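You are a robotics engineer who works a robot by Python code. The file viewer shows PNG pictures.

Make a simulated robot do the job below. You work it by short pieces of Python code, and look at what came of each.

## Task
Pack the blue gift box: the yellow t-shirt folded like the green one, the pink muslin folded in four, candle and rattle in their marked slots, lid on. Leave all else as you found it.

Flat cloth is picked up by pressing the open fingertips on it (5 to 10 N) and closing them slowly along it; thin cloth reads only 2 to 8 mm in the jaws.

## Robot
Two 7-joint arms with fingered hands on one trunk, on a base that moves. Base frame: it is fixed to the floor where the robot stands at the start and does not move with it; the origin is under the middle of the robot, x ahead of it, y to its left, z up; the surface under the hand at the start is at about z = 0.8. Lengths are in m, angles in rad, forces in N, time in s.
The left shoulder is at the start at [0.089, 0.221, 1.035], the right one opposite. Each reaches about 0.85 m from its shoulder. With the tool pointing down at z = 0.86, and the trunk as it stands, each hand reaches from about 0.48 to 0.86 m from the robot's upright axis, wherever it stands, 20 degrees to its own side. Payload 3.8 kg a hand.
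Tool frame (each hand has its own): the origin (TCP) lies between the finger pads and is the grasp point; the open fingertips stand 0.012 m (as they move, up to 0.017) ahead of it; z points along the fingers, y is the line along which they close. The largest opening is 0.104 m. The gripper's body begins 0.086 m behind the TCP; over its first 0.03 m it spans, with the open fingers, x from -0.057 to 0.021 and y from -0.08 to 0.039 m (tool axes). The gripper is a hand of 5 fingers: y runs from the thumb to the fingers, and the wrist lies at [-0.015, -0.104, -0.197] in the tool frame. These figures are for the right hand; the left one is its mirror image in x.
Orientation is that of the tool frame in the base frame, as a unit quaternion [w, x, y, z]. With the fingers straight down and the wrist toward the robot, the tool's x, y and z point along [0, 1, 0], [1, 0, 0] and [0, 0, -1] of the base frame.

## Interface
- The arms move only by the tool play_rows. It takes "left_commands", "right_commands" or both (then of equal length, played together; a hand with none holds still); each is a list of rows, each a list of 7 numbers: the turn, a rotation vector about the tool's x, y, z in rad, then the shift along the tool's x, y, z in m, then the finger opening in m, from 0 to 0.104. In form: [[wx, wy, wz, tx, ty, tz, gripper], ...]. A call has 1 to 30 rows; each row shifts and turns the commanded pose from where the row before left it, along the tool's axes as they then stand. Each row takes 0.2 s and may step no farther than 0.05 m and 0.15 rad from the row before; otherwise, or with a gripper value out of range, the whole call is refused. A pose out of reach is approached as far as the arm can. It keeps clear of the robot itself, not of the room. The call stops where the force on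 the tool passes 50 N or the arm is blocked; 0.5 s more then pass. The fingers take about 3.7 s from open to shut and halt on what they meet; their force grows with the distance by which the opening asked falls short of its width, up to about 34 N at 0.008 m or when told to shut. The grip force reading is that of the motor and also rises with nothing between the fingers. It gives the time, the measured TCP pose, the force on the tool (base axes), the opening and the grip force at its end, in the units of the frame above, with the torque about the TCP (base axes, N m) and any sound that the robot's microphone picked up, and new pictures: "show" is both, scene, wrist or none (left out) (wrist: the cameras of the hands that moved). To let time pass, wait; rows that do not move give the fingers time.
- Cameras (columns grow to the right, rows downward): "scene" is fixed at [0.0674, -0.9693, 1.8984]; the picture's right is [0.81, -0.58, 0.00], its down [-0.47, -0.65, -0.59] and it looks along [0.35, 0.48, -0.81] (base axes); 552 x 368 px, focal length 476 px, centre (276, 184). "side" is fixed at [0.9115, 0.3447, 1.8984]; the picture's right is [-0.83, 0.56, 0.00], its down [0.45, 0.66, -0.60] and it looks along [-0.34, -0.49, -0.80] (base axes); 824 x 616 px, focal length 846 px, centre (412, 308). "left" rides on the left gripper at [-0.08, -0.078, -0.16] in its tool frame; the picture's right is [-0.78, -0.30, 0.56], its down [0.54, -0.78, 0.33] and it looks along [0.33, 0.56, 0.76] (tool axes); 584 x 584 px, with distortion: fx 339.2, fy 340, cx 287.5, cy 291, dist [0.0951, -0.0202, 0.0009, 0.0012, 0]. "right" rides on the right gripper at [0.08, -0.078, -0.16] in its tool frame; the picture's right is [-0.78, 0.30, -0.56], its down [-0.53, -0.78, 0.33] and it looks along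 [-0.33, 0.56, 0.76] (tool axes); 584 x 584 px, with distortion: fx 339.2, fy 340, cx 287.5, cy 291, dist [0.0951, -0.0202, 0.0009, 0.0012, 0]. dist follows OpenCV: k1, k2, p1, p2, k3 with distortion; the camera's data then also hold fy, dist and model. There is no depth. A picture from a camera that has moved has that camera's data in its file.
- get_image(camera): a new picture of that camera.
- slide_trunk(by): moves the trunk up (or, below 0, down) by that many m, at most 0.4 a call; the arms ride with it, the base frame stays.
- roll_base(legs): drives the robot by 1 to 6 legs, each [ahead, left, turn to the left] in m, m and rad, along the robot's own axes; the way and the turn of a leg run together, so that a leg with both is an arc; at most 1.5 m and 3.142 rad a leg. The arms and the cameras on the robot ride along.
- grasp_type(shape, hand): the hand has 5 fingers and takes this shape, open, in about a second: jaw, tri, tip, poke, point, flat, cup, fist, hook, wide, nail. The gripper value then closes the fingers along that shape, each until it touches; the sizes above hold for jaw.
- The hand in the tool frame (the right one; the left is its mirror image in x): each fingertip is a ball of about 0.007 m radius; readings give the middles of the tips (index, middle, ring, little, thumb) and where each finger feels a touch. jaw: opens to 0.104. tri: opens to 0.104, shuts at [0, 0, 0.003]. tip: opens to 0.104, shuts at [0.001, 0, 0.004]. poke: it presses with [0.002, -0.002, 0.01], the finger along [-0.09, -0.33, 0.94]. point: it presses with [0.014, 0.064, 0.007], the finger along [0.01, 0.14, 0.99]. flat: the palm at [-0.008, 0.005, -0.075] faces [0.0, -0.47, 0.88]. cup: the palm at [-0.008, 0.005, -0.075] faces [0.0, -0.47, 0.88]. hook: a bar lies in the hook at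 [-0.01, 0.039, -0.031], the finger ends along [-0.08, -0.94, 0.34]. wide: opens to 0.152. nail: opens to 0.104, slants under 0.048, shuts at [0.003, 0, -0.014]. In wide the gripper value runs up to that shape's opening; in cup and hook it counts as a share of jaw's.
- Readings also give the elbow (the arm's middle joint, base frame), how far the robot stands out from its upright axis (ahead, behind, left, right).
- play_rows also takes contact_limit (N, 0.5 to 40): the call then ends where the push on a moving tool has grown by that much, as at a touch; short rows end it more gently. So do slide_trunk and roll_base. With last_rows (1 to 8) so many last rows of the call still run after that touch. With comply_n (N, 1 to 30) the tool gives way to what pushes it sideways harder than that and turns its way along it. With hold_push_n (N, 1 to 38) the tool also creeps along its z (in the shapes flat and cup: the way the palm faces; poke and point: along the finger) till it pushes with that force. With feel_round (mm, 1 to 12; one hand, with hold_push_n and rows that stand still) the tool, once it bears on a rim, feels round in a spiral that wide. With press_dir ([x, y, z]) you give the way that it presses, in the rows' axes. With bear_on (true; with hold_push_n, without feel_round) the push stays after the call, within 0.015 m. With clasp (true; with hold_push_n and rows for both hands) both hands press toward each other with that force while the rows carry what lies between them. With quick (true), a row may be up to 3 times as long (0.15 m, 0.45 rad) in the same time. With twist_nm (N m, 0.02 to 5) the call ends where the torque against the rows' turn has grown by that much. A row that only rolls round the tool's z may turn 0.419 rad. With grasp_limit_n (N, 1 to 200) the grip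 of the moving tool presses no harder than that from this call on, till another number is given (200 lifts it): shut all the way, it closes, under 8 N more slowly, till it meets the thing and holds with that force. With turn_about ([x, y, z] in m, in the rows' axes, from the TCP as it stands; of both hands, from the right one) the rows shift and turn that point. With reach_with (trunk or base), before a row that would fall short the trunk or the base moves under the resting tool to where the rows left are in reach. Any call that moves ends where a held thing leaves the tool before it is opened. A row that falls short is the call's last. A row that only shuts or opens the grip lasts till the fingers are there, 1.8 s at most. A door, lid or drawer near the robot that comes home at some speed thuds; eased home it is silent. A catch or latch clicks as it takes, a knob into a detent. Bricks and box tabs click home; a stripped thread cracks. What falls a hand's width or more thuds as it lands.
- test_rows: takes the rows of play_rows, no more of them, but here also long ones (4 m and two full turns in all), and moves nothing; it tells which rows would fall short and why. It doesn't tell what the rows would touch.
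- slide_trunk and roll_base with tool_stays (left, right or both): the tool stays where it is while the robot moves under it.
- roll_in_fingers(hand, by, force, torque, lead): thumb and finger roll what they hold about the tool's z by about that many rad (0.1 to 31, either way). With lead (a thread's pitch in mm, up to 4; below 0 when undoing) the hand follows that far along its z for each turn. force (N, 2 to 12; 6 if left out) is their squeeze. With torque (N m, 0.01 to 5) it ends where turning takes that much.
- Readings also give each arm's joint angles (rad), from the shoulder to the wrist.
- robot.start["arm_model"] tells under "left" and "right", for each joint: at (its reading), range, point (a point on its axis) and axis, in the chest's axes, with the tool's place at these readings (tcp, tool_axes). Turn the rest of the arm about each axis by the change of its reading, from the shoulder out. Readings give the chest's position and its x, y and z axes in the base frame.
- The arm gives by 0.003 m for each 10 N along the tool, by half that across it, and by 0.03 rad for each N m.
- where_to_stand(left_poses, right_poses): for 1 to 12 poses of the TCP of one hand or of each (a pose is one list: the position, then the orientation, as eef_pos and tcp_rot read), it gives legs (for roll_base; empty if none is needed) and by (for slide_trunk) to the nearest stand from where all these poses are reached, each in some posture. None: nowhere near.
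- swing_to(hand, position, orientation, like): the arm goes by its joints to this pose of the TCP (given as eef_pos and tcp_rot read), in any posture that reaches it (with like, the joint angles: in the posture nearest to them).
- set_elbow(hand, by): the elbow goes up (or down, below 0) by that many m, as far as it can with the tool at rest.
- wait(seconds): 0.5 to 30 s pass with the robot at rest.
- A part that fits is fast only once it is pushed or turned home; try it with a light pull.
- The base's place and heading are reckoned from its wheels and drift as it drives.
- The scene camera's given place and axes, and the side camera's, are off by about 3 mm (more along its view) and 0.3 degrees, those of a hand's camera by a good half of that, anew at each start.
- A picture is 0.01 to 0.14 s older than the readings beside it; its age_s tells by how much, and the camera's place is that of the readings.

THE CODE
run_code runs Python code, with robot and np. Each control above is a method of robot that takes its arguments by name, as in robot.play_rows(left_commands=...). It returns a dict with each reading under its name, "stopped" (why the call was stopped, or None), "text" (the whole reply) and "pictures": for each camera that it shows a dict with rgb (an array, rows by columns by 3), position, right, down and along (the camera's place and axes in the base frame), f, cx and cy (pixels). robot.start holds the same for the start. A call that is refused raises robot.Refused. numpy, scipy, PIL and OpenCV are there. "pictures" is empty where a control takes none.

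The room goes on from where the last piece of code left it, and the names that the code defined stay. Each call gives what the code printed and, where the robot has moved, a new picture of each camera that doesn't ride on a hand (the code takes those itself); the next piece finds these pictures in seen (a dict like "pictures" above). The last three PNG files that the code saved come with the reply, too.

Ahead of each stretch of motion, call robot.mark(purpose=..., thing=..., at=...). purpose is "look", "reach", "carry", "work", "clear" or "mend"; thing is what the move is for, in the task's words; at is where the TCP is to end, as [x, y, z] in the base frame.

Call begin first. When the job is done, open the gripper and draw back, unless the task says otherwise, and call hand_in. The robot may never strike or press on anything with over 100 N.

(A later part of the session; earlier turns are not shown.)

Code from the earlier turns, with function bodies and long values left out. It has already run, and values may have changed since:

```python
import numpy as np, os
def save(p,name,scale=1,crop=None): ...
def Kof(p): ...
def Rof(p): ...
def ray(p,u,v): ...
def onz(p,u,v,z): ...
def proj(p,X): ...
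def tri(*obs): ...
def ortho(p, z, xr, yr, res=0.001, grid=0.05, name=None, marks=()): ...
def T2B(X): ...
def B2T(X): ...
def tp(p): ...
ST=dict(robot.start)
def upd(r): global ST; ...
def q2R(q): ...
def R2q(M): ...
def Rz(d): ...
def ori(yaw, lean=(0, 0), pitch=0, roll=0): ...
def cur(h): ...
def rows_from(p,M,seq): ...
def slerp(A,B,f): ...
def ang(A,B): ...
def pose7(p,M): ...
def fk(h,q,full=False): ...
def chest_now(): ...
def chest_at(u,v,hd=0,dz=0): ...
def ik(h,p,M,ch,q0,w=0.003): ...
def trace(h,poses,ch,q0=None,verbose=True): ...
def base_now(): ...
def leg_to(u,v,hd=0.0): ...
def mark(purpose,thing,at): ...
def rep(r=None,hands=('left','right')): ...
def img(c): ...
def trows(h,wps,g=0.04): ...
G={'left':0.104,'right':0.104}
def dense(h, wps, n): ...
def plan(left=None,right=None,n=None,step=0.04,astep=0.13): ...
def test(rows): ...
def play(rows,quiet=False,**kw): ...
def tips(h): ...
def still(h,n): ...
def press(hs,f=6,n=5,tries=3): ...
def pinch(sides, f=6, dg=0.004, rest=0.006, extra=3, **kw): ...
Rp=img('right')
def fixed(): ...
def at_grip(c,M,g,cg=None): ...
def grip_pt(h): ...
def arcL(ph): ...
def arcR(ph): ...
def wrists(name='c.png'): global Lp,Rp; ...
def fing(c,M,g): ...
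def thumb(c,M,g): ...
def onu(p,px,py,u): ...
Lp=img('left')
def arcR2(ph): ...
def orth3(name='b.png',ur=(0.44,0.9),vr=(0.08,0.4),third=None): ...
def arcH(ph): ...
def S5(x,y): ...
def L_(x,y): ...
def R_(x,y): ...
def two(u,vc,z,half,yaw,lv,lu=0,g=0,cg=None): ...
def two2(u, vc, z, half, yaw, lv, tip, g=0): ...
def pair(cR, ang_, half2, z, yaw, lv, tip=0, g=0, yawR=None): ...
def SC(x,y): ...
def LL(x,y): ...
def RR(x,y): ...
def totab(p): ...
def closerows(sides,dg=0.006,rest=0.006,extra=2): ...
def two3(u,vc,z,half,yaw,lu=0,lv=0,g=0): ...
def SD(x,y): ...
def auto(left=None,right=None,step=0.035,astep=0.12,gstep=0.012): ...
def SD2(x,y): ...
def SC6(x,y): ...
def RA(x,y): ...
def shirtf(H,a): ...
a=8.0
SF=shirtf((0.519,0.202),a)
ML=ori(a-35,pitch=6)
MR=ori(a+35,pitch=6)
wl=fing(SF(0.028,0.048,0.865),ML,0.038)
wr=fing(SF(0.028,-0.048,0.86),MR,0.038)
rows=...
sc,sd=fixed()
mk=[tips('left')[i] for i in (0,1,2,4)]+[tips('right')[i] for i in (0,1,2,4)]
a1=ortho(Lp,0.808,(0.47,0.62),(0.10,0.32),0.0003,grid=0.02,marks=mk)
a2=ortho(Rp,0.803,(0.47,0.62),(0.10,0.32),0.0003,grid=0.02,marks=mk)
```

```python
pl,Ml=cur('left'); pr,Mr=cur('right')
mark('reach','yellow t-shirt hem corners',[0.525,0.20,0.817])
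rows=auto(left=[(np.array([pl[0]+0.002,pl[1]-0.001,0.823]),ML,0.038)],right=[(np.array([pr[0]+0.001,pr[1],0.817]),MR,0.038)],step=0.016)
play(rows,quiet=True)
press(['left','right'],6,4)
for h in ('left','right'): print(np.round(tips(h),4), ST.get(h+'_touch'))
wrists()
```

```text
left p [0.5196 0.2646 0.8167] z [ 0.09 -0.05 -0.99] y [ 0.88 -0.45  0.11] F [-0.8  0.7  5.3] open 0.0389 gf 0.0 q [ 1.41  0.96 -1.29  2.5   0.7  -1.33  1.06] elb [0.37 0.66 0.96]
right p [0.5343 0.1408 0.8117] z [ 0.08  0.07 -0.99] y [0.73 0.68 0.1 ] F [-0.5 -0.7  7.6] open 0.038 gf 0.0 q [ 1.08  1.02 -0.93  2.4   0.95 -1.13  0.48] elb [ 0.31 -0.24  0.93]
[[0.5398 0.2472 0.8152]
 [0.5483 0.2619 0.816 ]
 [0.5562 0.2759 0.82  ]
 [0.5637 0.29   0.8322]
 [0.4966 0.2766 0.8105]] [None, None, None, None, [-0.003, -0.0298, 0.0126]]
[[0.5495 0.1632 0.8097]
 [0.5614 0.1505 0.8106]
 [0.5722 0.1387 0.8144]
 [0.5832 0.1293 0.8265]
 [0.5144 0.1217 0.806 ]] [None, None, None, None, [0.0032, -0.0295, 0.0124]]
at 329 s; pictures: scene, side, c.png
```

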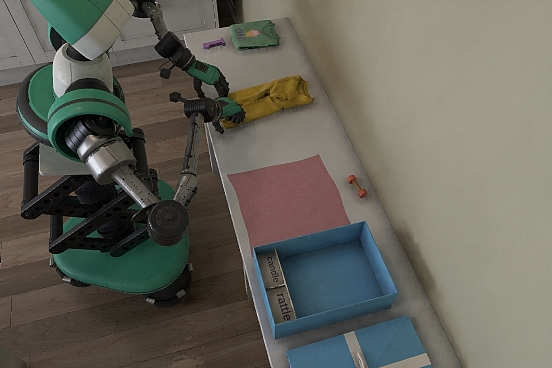

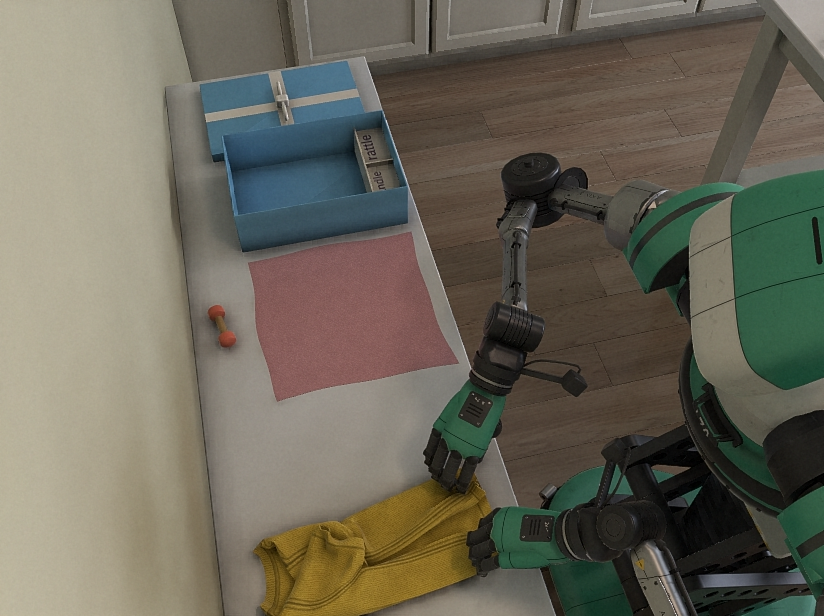

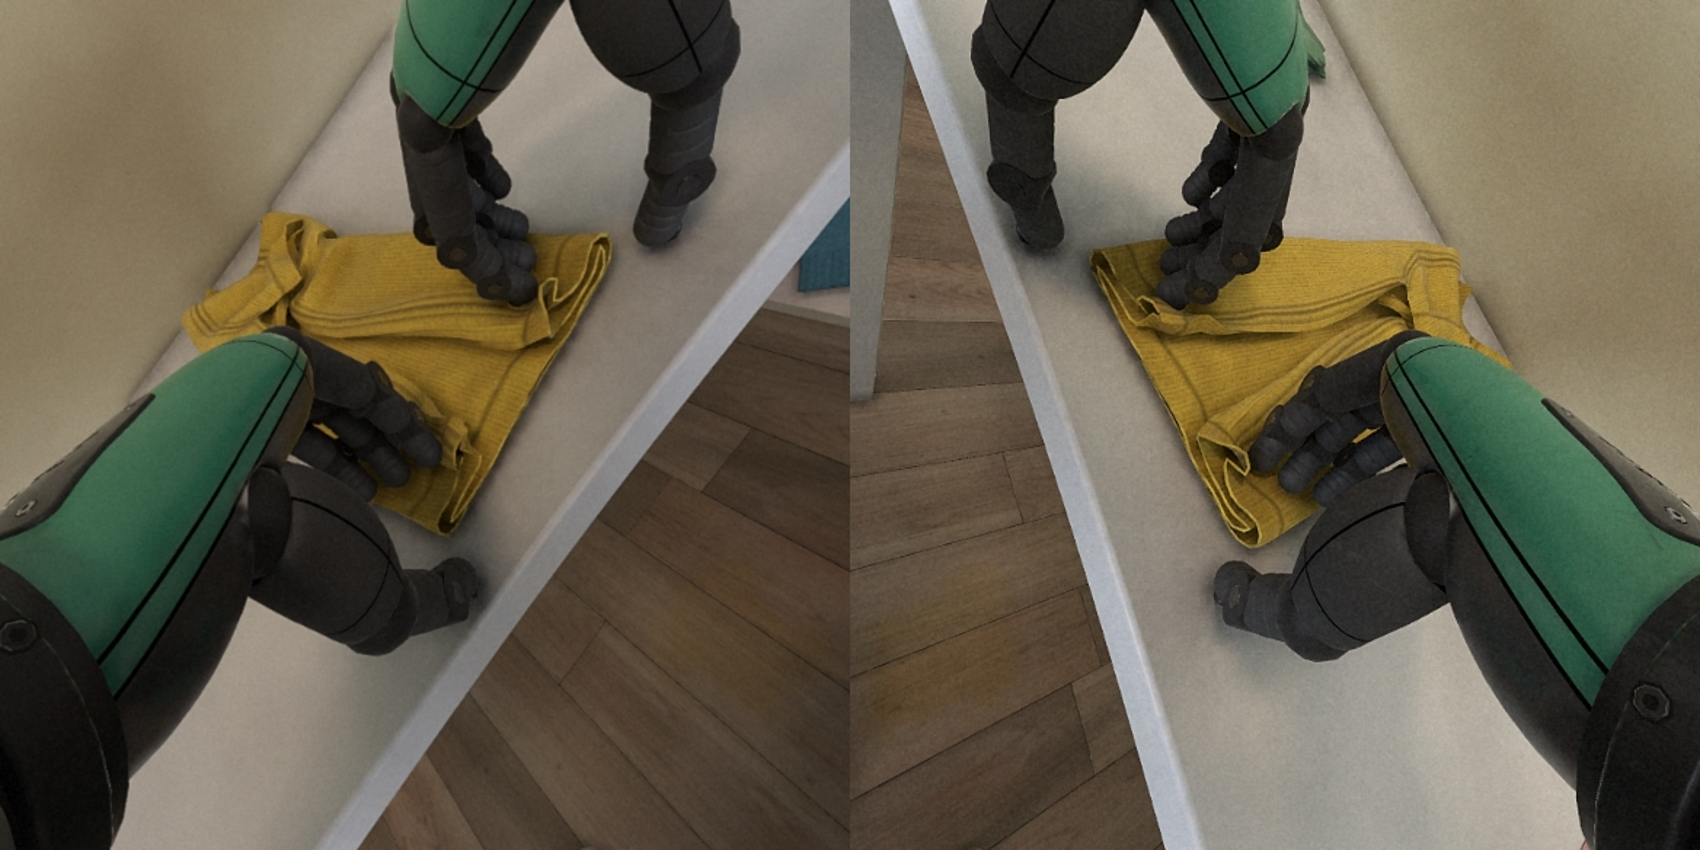

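```python
def pinch2(sides,f=6,dg=0.004,rest=0.006,extra=3,dz=0.0,**kw):
    n=int(np.ceil(max(G[h] for h in sides)/dg)); rows={}
    for h,sg in sides.items():
        g0=G[h]; gs=np.linspace(g0,0,n+1)[1:]; prev=g0; rs=[]
        for g in gs:
            ge=max(g,rest); rs.append([0,0,0,0,sg*(prev-ge)/2,dz*(prev-ge)/(g0-rest),float(g)]); prev=ge
        rs+=[[0,0,0,0,0,0,0.0]]*extra; rows[h+'_commands']=rs
    return play(rows,hold_push_n=f,**kw)
mark('work','yellow t-shirt (pinch hem)',[0.545,0.203,0.815])
pinch2({'left':0.9,'right':0.9},f=6,dz=0.003,grasp_limit_n=16)
for h in ('left','right'): print(np.round(tips(h),4), ST.get(h+'_touch'))
wrists()
```

```text
left p [0.5325 0.2579 0.8159] z [ 0.1  -0.05 -0.99] y [ 0.88 -0.45  0.11] F [-1.7  0.3  6.2] open 0.0067 gf 16.0 q [ 1.41  0.92 -1.29  2.45  0.7  -1.32  1.05] elb [0.37 0.65 0.96]
right p [0.5456 0.1507 0.8106] z [ 0.08  0.07 -0.99] y [0.73 0.68 0.11] F [-0.2 -0.4  6.9] open 0.0052 gf 15.8 q [ 1.1   0.97 -0.94  2.35  0.93 -1.14  0.48] elb [ 0.32 -0.23  0.92]
  > t: 331.9
  > left_mean force: [-1.4, 1.04, 6.04]
  > right_mean force: [-1.04, 0.35, 6.55]
  > left joints allow a turn about the tool's z of: [4.014, -1.745]
  > right joints allow a turn about the tool's z of: [2.094, -3.665]
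[[0.5399 0.2477 0.813 ]
 [0.5445 0.2645 0.8148]
 [0.5499 0.2796 0.8163]
 [0.5563 0.2933 0.828 ]
 [0.5291 0.2581 0.8157]] [None, None, None, None, [-0.003, -0.0298, 0.0126]]
[[0.5493 0.1638 0.8076]
 [0.5604 0.1489 0.8075]
 [0.5688 0.134  0.812 ]
 [0.5785 0.1239 0.8233]
 [0.5404 0.1482 0.809 ]] [None, None, None, None, [0.0032, -0.0295, 0.0124]]
at 332 s; pictures: scene, side, c.png
```

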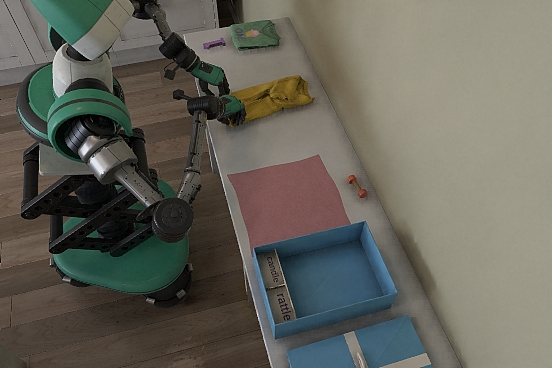

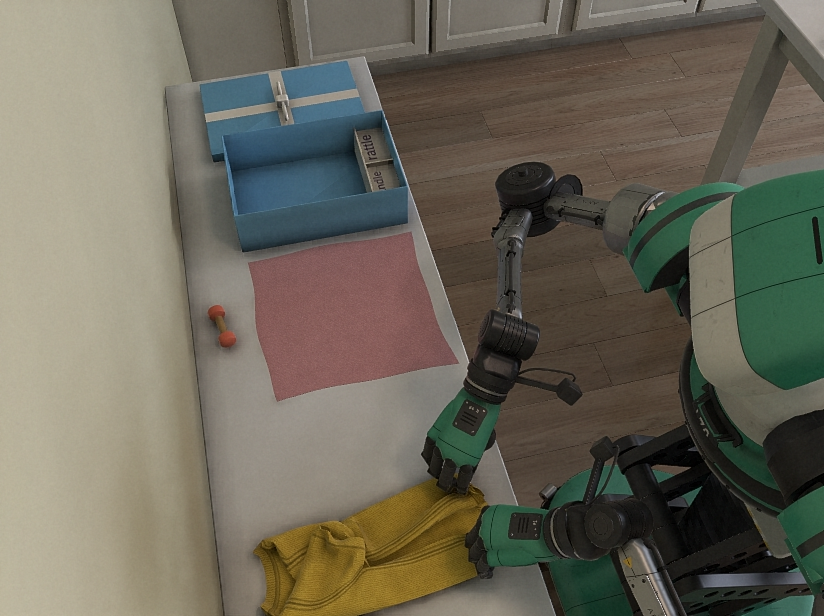

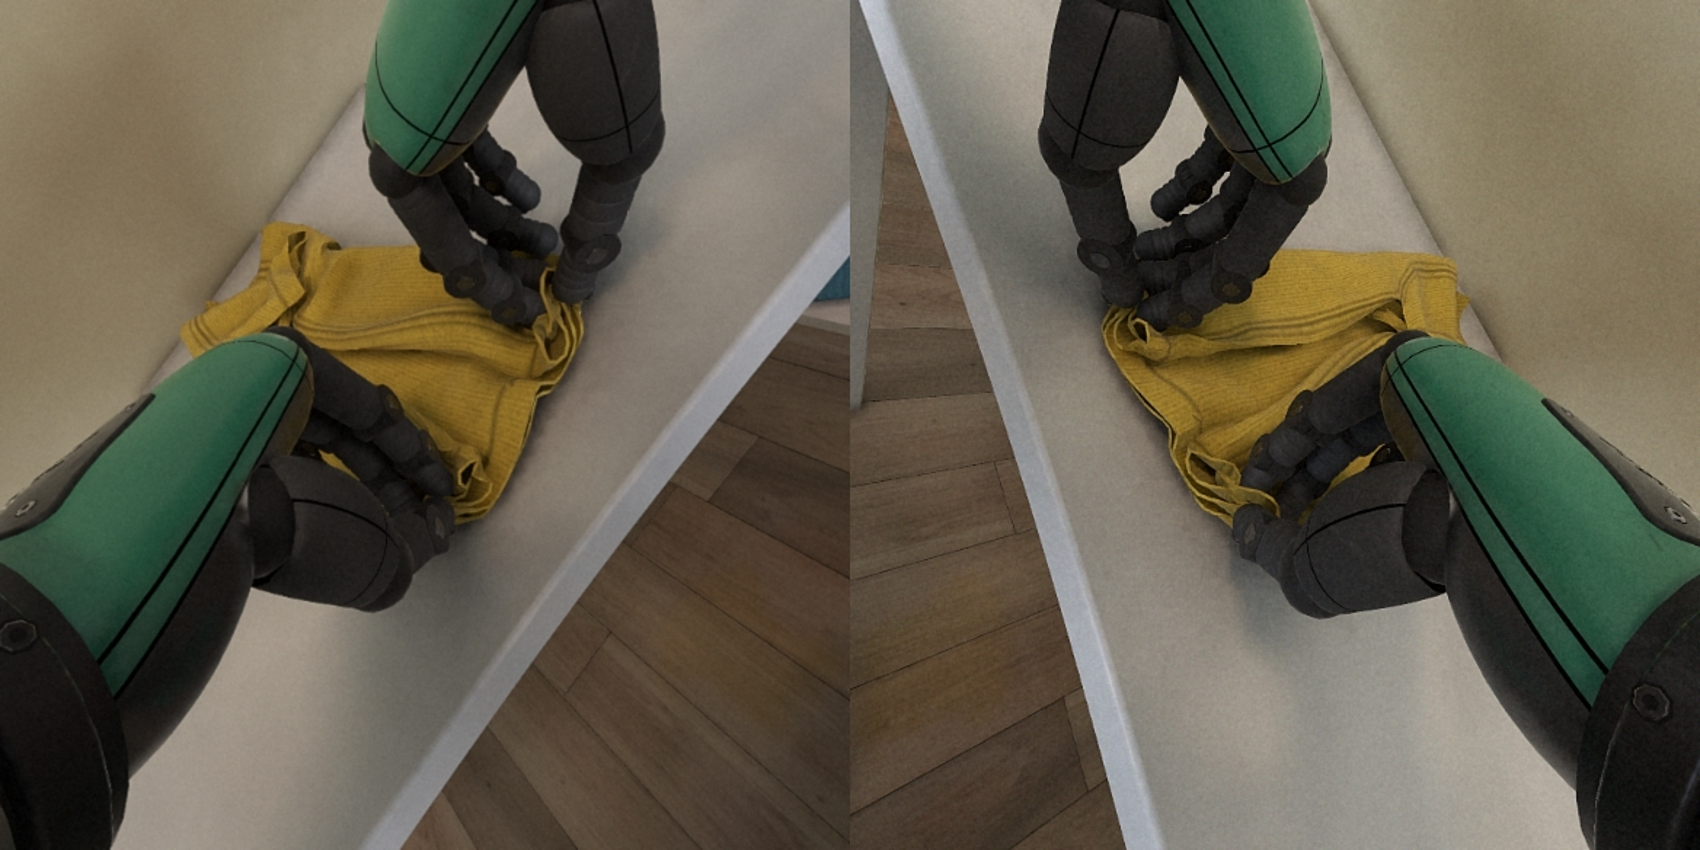

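```python
pl,Ml=cur('left'); pr,Mr=cur('right')
def pair(u,vc,z,half,a,yaw=35,pitch=6,g=0,dzr=-0.005):
    F=shirtf((u,vc),a)
    return (F(0,half,z),ori(a-yaw,pitch=pitch),g),(F(0,-half,z+dzr),ori(a+yaw,pitch=pitch),g)
mark('work','yellow t-shirt (half fold)',[0.495,0.228,0.84])
w1=pair(0.539,0.205,0.832,0.054,7); w2=pair(0.538,0.224,0.84,0.055,2)
rows=auto(left=[w1[0],w2[0]],right=[w1[1],w2[1]],step=0.008)
if test(rows):
    play(rows)
    print(G,ST['left_opening'],ST['right_opening'])
    if min(ST['left_opening'],ST['right_opening'])>0.003:
        b=base_now(); r=upd(robot.roll_base(legs=[leg_to(b[0]-0.045,b[1]+0.004,0)])); rep(r,['left','right']); print(base_now())
wrists()
sc,sd=fixed()
a1=ortho(sc,0.808,(0.44,0.90),(0.05,0.40),0.0005)
a2=ortho(sd,0.808,(0.44,0.90),(0.05,0.40),0.0005); save(np.hstack([a1,a2]),'a.png')
```

```text
rows 5 | every row is in reach
left p [0.5373 0.2791 0.8359] z [ 0.09 -0.06 -0.99] y [ 0.84 -0.54  0.11] F [-0.1 -0.1 -0.6] open 0.0029 gf 16.2 q [ 1.44  1.04 -1.22  2.45  0.88 -1.21  0.87] elb [0.35 0.67 0.98]
right p [0.5407 0.169  0.8308] z [ 0.08  0.06 -1.  ] y [0.8  0.59 0.1 ] F [-0.3  0.1  0.3] open 0.0046 gf 16.4 q [ 1.15  0.86 -0.96  2.38  0.84 -1.32  0.66] elb [ 0.35 -0.21  0.91]
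  > t: 334.1
  > left joints allow a turn about the tool's z of: [3.84, -1.92]
  > right joints allow a turn about the tool's z of: [0.873, -3.84]
{'left': 0.0, 'right': 0.0} 0.0029 0.0046
at 334 s; pictures: scene, side, c.png, a.png
```

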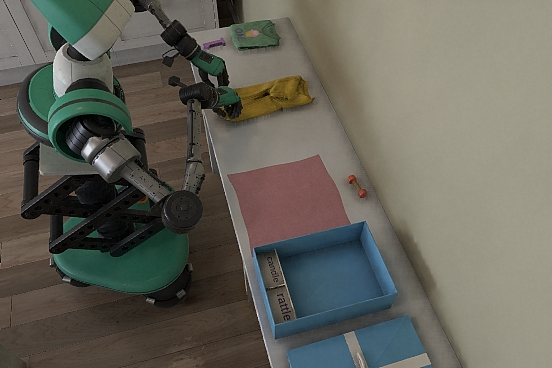

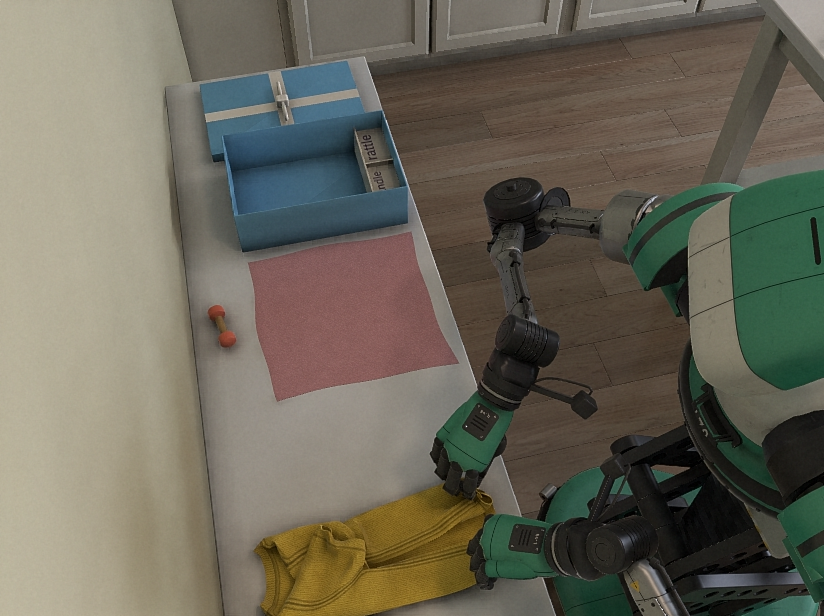

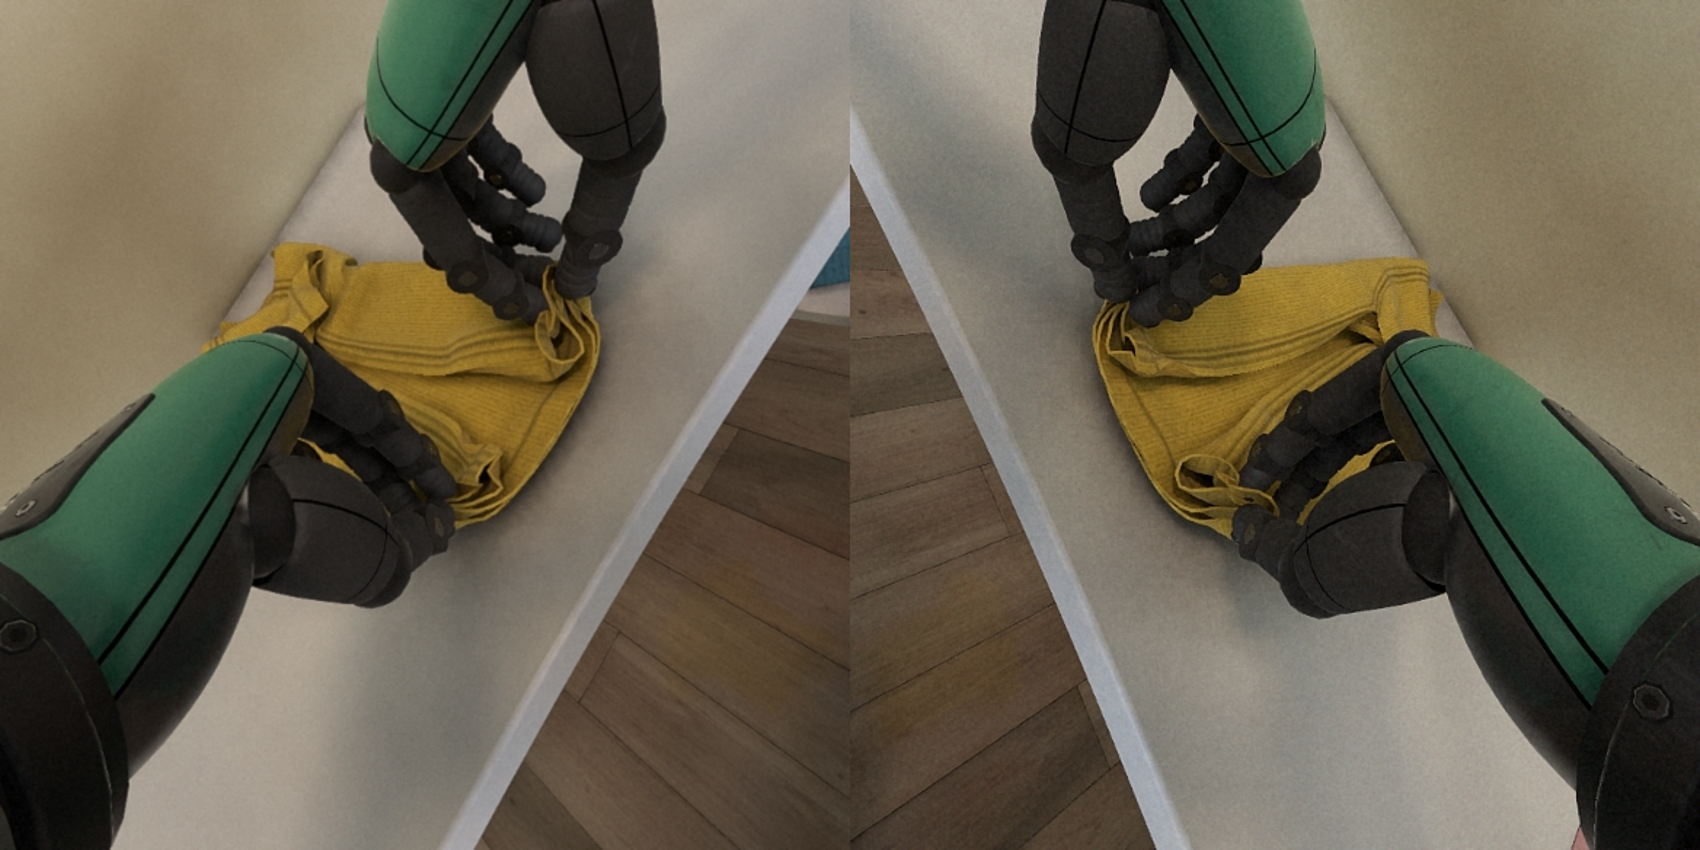

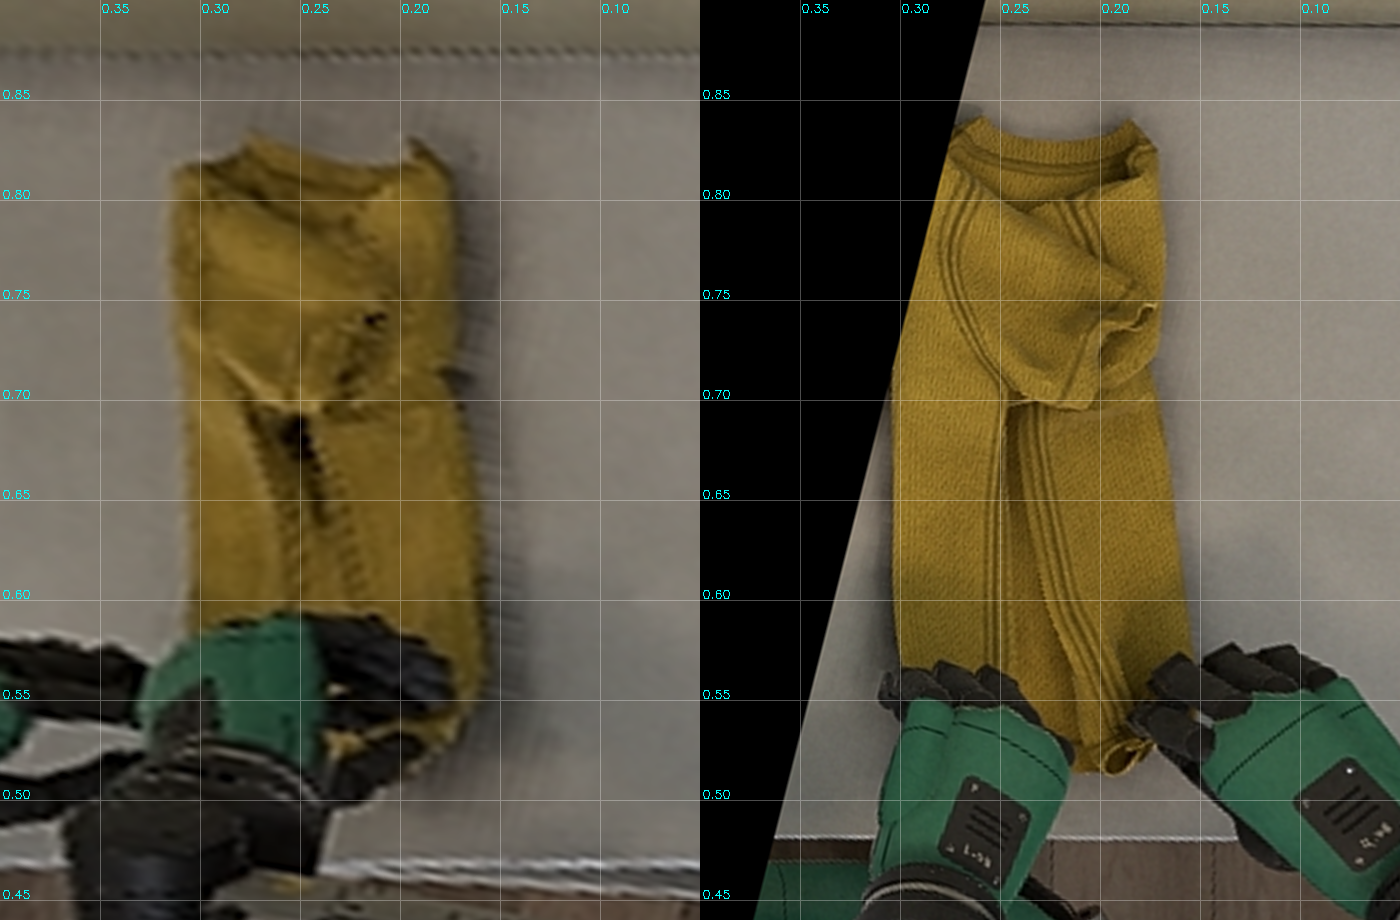

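```python
b=base_now(); r=upd(robot.roll_base(legs=[leg_to(b[0]-0.045,b[1]+0.006,0)])); rep(r,['left','right']); print(base_now())
pl,Ml=cur('left'); pr,Mr=cur('right')
u0=(pl[0]+pr[0])/2; print(u0)
mark('work','yellow t-shirt (half fold)',[0.64,0.236,0.945])
ws=[pair(u0+0.02,0.232,0.872,0.059,1,pitch=4),pair(u0+0.07,0.234,0.918,0.060,0,pitch=2),pair(u0+0.135,0.236,0.942,0.060,0,pitch=0)]
rows=auto(left=[w[0] for w in ws],right=[w[1] for w in ws],step=0.018)
if test(rows): play(rows)
wrists()
sc,sd=fixed()
save(sd,'a.png',2.5,(170,330,530,616))
save(sc,'b.png',6,(170,30,350,170))
```

```text
left p [0.4919 0.2906 0.8349] z [ 0.09 -0.05 -0.99] y [ 0.84 -0.53  0.1 ] F [-0.3 -0.1 -0.7] open 0.0029 gf 16.1 q [ 1.44  1.04 -1.22  2.45  0.87 -1.21  0.87] elb [0.3  0.68 0.98]
right p [0.4963 0.1818 0.8301] z [ 0.07  0.06 -1.  ] y [0.79 0.6  0.1 ] F [-0.1  0.4  0.2] open 0.0046 gf 15.5 q [ 1.15  0.86 -0.96  2.39  0.84 -1.32  0.67] elb [ 0.31 -0.2   0.91]
(np.float64(0.04953475676071819), np.float64(0.22662592056659467), np.float64(-0.006188820349139701))
0.4941066991388541
rows 11 | every row is in reach
left p [0.6287 0.296  0.9432] z [-0. -0. -1.] y [ 0.82 -0.57  0.  ] F [-0.1 -0.6 -0.4] open 0.0029 gf 16.2 q [ 1.72  0.72 -1.11  1.8   1.29 -1.37  0.42] elb [0.38 0.62 1.02]
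right p [0.6286 0.176  0.9383] z [ 0.  0. -1.] y [0.82 0.57 0.  ] F [-0.5  0.7  0.3] open 0.0046 gf 16.2 q [ 1.52  0.55 -0.88  1.78  1.1  -1.52  0.39] elb [ 0.39 -0.13  0.97]
  > t: 338.4
  > left joints allow a turn about the tool's z of: [1.92, -2.793]
  > right joints allow a turn about the tool's z of: [2.618, -1.92]
at 339 s; pictures: scene, side, c.png, a.png, b.png
```

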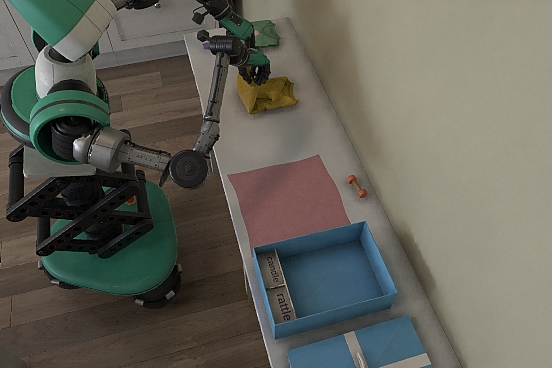

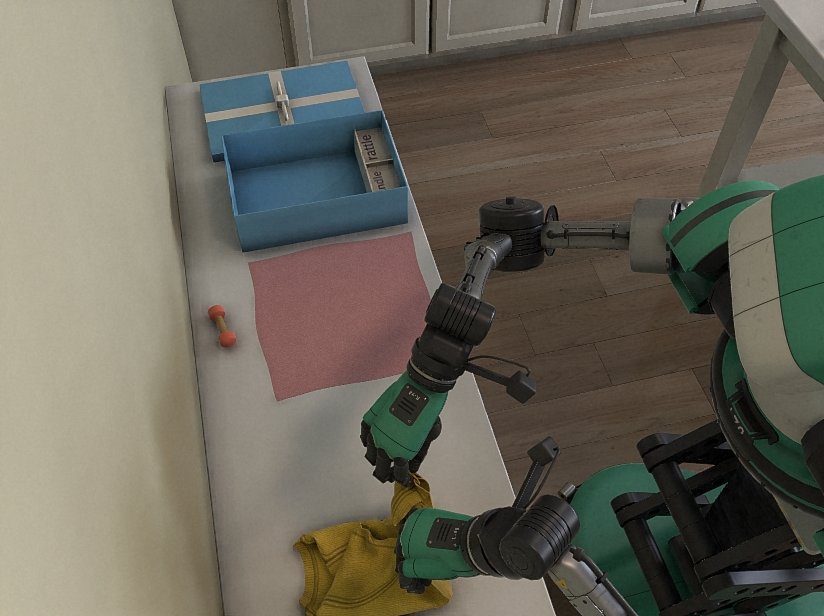

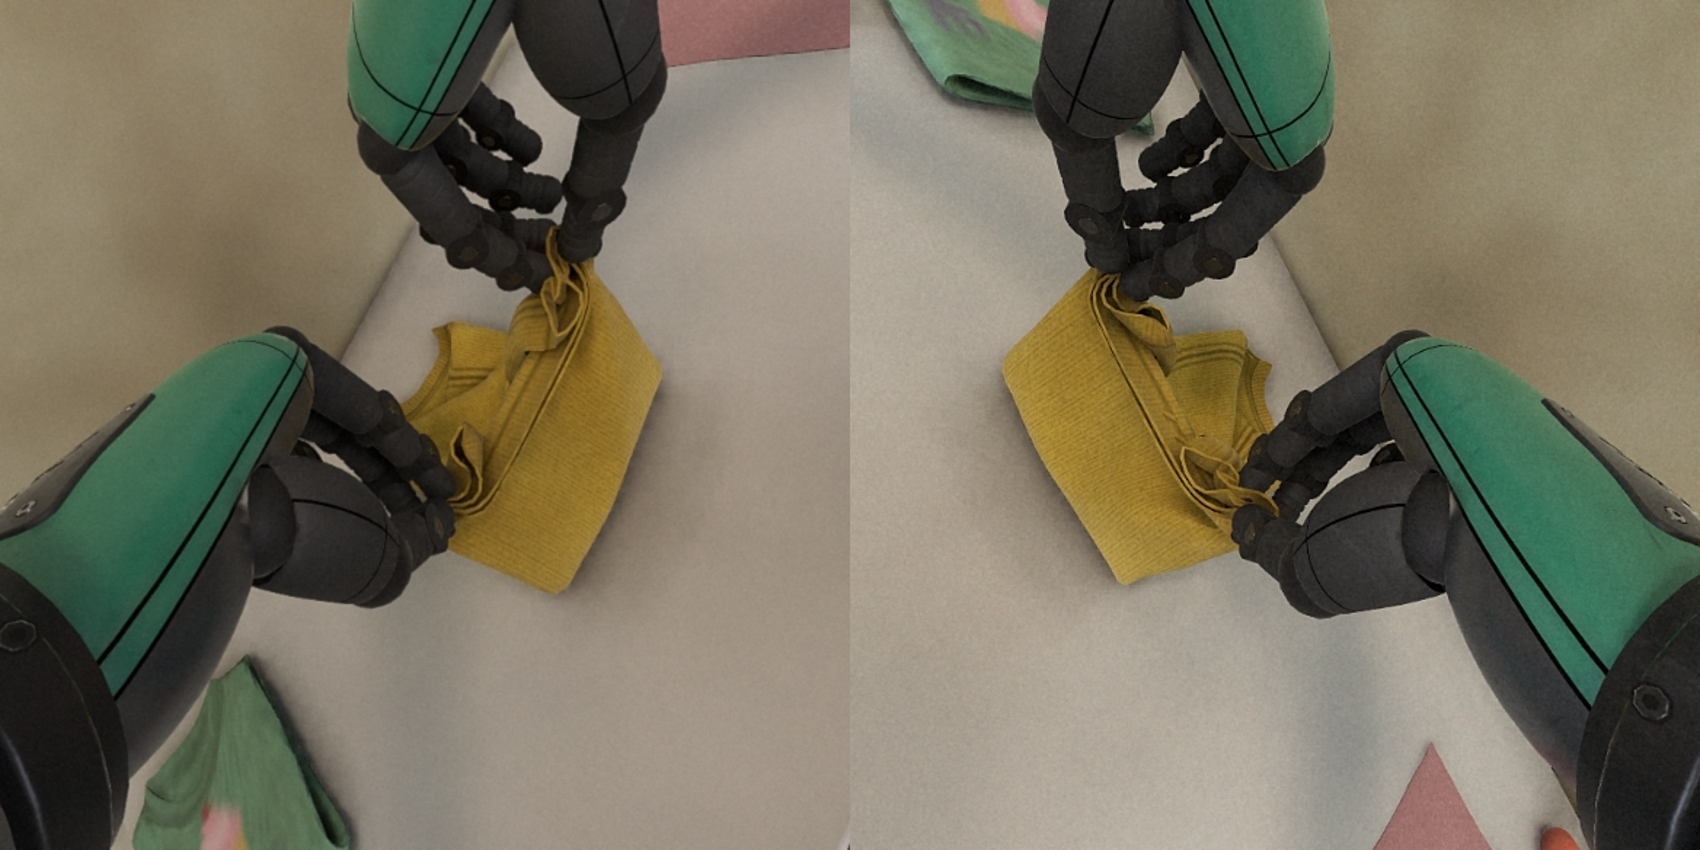

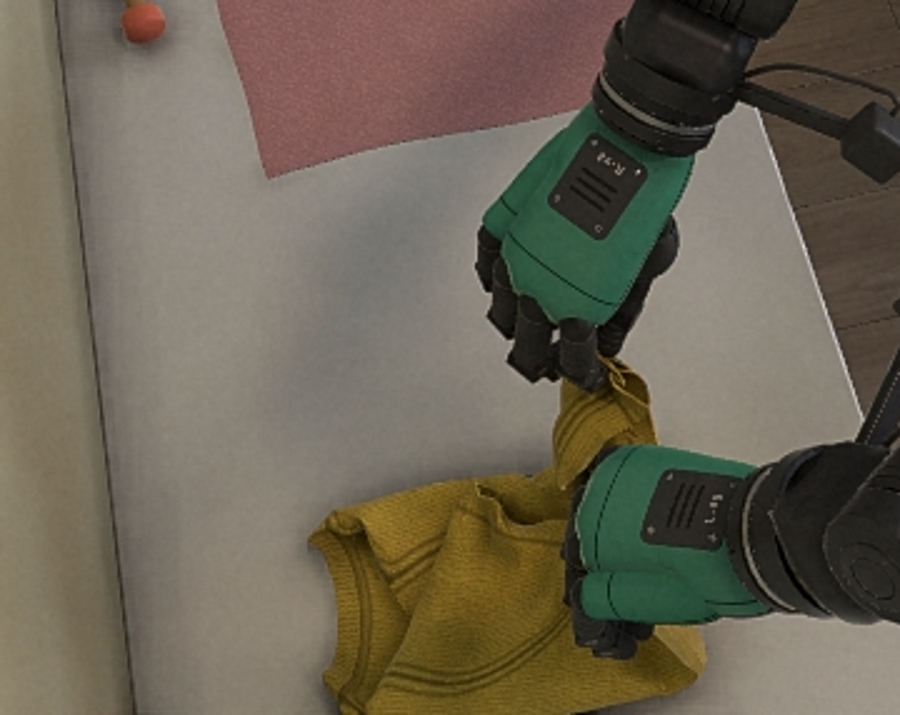

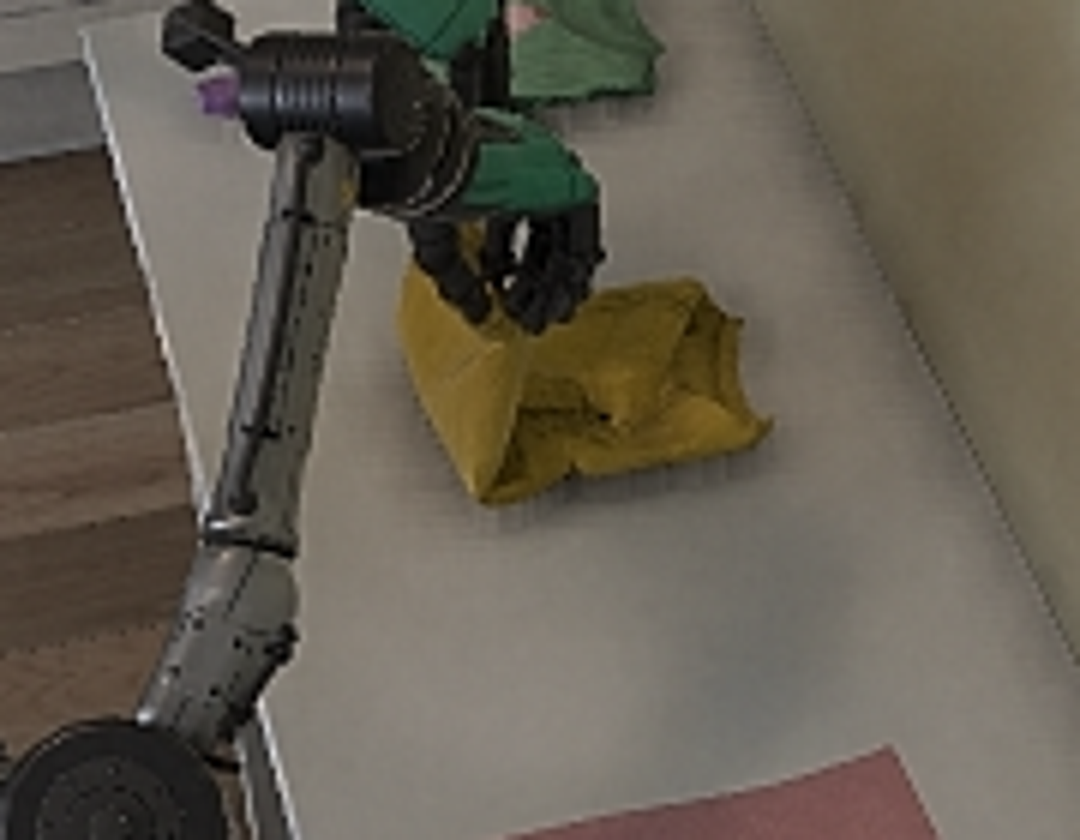

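```python
print('Rtip',tri(SD(308,543),SC6(773,422),LL(433,328)))
print('Ltip',tri(SD(325,678),SC6(742,320),RR(1271,363)))
print('Rcorner',tri(SD(333,513),LL(452,322)),onz(*SD(333,513),0.812).round(4))
print('Lcorner',tri(SC6(697,281),RR(1241,332)),onz(*RR(1241,332),0.815).round(4))
print('fold L',tri(LL(556,592),RR(1005,365)),'fold R',tri(LL(661,372),RR(1127,583)))
a1=ortho(sc,0.808,(0.54,0.90),(0.10,0.40),0.0005)
a2=ortho(sd,0.808,(0.54,0.90),(0.10,0.40),0.0005); save(np.hstack([a1,a2]),'a.png')
```

```text
Rtip (array([0.7845, 0.1902, 0.8162]), [0.0076, 0.0094, 0.0094])
Ltip (array([0.7877, 0.2639, 0.8159]), [0.0062, 0.0065, 0.0079])
Rcorner (array([0.7727, 0.1814, 0.822 ]), [0.005, 0.005]) [0.7726 0.1826 0.812 ]
Lcorner (array([0.7593, 0.2813, 0.8369]), [0.001, 0.001]) [0.7782 0.2878 0.815 ]
fold L (array([0.6166, 0.3105, 0.8051]), [0.003, 0.003]) fold R (array([0.621 , 0.1678, 0.805 ]), [0.0021, 0.0021])
at 339 s; pictures: a.png
```

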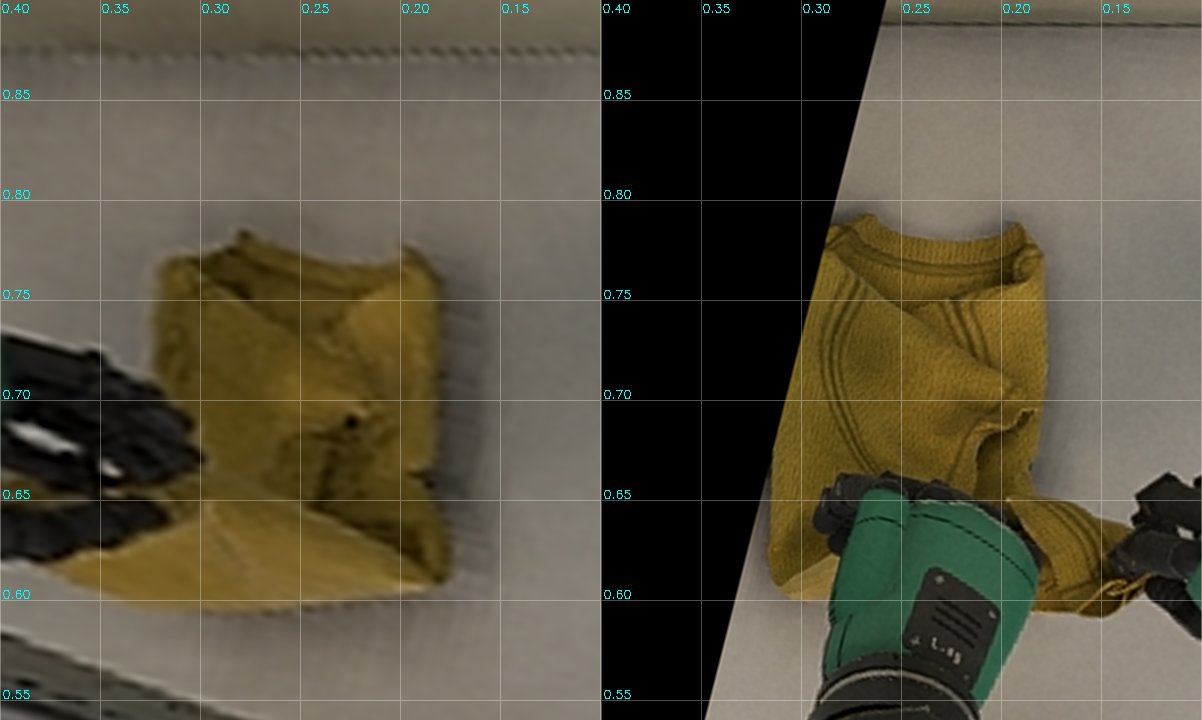

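```python
def pairl(u,vc,z,half,a=0,yaw=35,lu=0,lv=0,g=0,dzr=-0.005):
    F=shirtf((u,vc),a)
    return (F(0,half,z),Rz(a)@ori(-yaw,lean=(lu,lv)),g),(F(0,-half,z+dzr),Rz(a)@ori(yaw,lean=(lu,-lv)),g)
mark('work','yellow t-shirt (half fold)',[0.765,0.245,0.84])
ws=[pairl(0.675,0.239,0.932,0.06,lu=4),pairl(0.72,0.242,0.902,0.06,lu=9),pairl(0.752,0.244,0.868,0.06,lu=13),pairl(0.764,0.245,0.845,0.06,lu=15)]
rows=auto(left=[w[0] for w in ws],right=[w[1] for w in ws],step=0.016)
for h,i in (('left',0),('right',1)): trace(h,[(w[i][0],w[i][1]) for w in ws],chest_at(*base_now()))
if test(rows): play(rows)
wrists()
sc,sd=fixed()
save(sd,'a.png',2.5,(170,330,530,616))
save(sc,'b.png',6,(170,30,350,170))
```

```text
left [0.675 0.299 0.932] err 0.0000 0.000 q [ 1.74  0.6  -1.12  1.54  1.33 -1.37  0.28] elb [0.4  0.59 1.02] wr [0.61 0.37 1.13]
left [0.72  0.302 0.902] err 0.0000 0.000 q [ 1.74  0.46 -1.14  1.21  1.37 -1.36  0.11] elb [0.41 0.55 1.02] wr [0.67 0.37 1.11]
left [0.752 0.304 0.868] err 0.0000 0.000 q [ 1.74  0.3  -1.15  0.88  1.39 -1.34 -0.06] elb [0.43 0.51 1.01] wr [0.72 0.38 1.08]
left [0.764 0.305 0.845] err 0.0000 0.000 q [ 1.74  0.21 -1.15  0.68  1.41 -1.33 -0.16] elb [0.43 0.48 1.01] wr [0.74 0.38 1.06]
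right [0.675 0.179 0.927] err 0.0000 0.000 q [ 1.57  0.45 -0.9   1.52  1.12 -1.51  0.27] elb [ 0.41 -0.1   0.98] wr [0.61 0.11 1.13]
right [0.72  0.182 0.897] err 0.0000 0.000 q [ 1.61  0.32 -0.92  1.18  1.14 -1.46  0.11] elb [ 0.42 -0.06  0.98] wr [0.67 0.11 1.1 ]
right [0.752 0.184 0.863] err 0.0000 0.000 q [ 1.66  0.17 -0.93  0.83  1.16 -1.41 -0.05] elb [ 0.43 -0.02  1.  ] wr [0.72 0.11 1.07]
right [0.764 0.185 0.84 ] err 0.0000 0.000 q [ 1.69  0.08 -0.93  0.6   1.17 -1.36 -0.16] elb [0.43 0.01 1.  ] wr [0.74 0.11 1.05]
rows 11 | every row is in reach
left p [0.7645 0.3057 0.8446] z [-0.25  0.   -0.97] y [ 0.79 -0.57 -0.21] F [-0.3 -0.3 -0.7] open 0.0029 gf 15.7 q [ 1.74  0.21 -1.13  0.66  1.38 -1.33 -0.17] elb [0.43 0.48 1.01]
right p [0.7644 0.185  0.8397] z [-0.26 -0.   -0.97] y [ 0.79  0.58 -0.21] F [-0.4  0.7  0.5] open 0.0041 gf 16.0 q [ 1.7   0.05 -0.92  0.55  1.16 -1.35 -0.18] elb [0.43 0.01 1.01]
  > t: 342.0
  > left joints allow a turn about the tool's z of: [0.175, -1.222]
  > right joints allow a turn about the tool's z of: [1.047, 0.0]
at 343 s; pictures: scene, side, c.png, a.png, b.png
```

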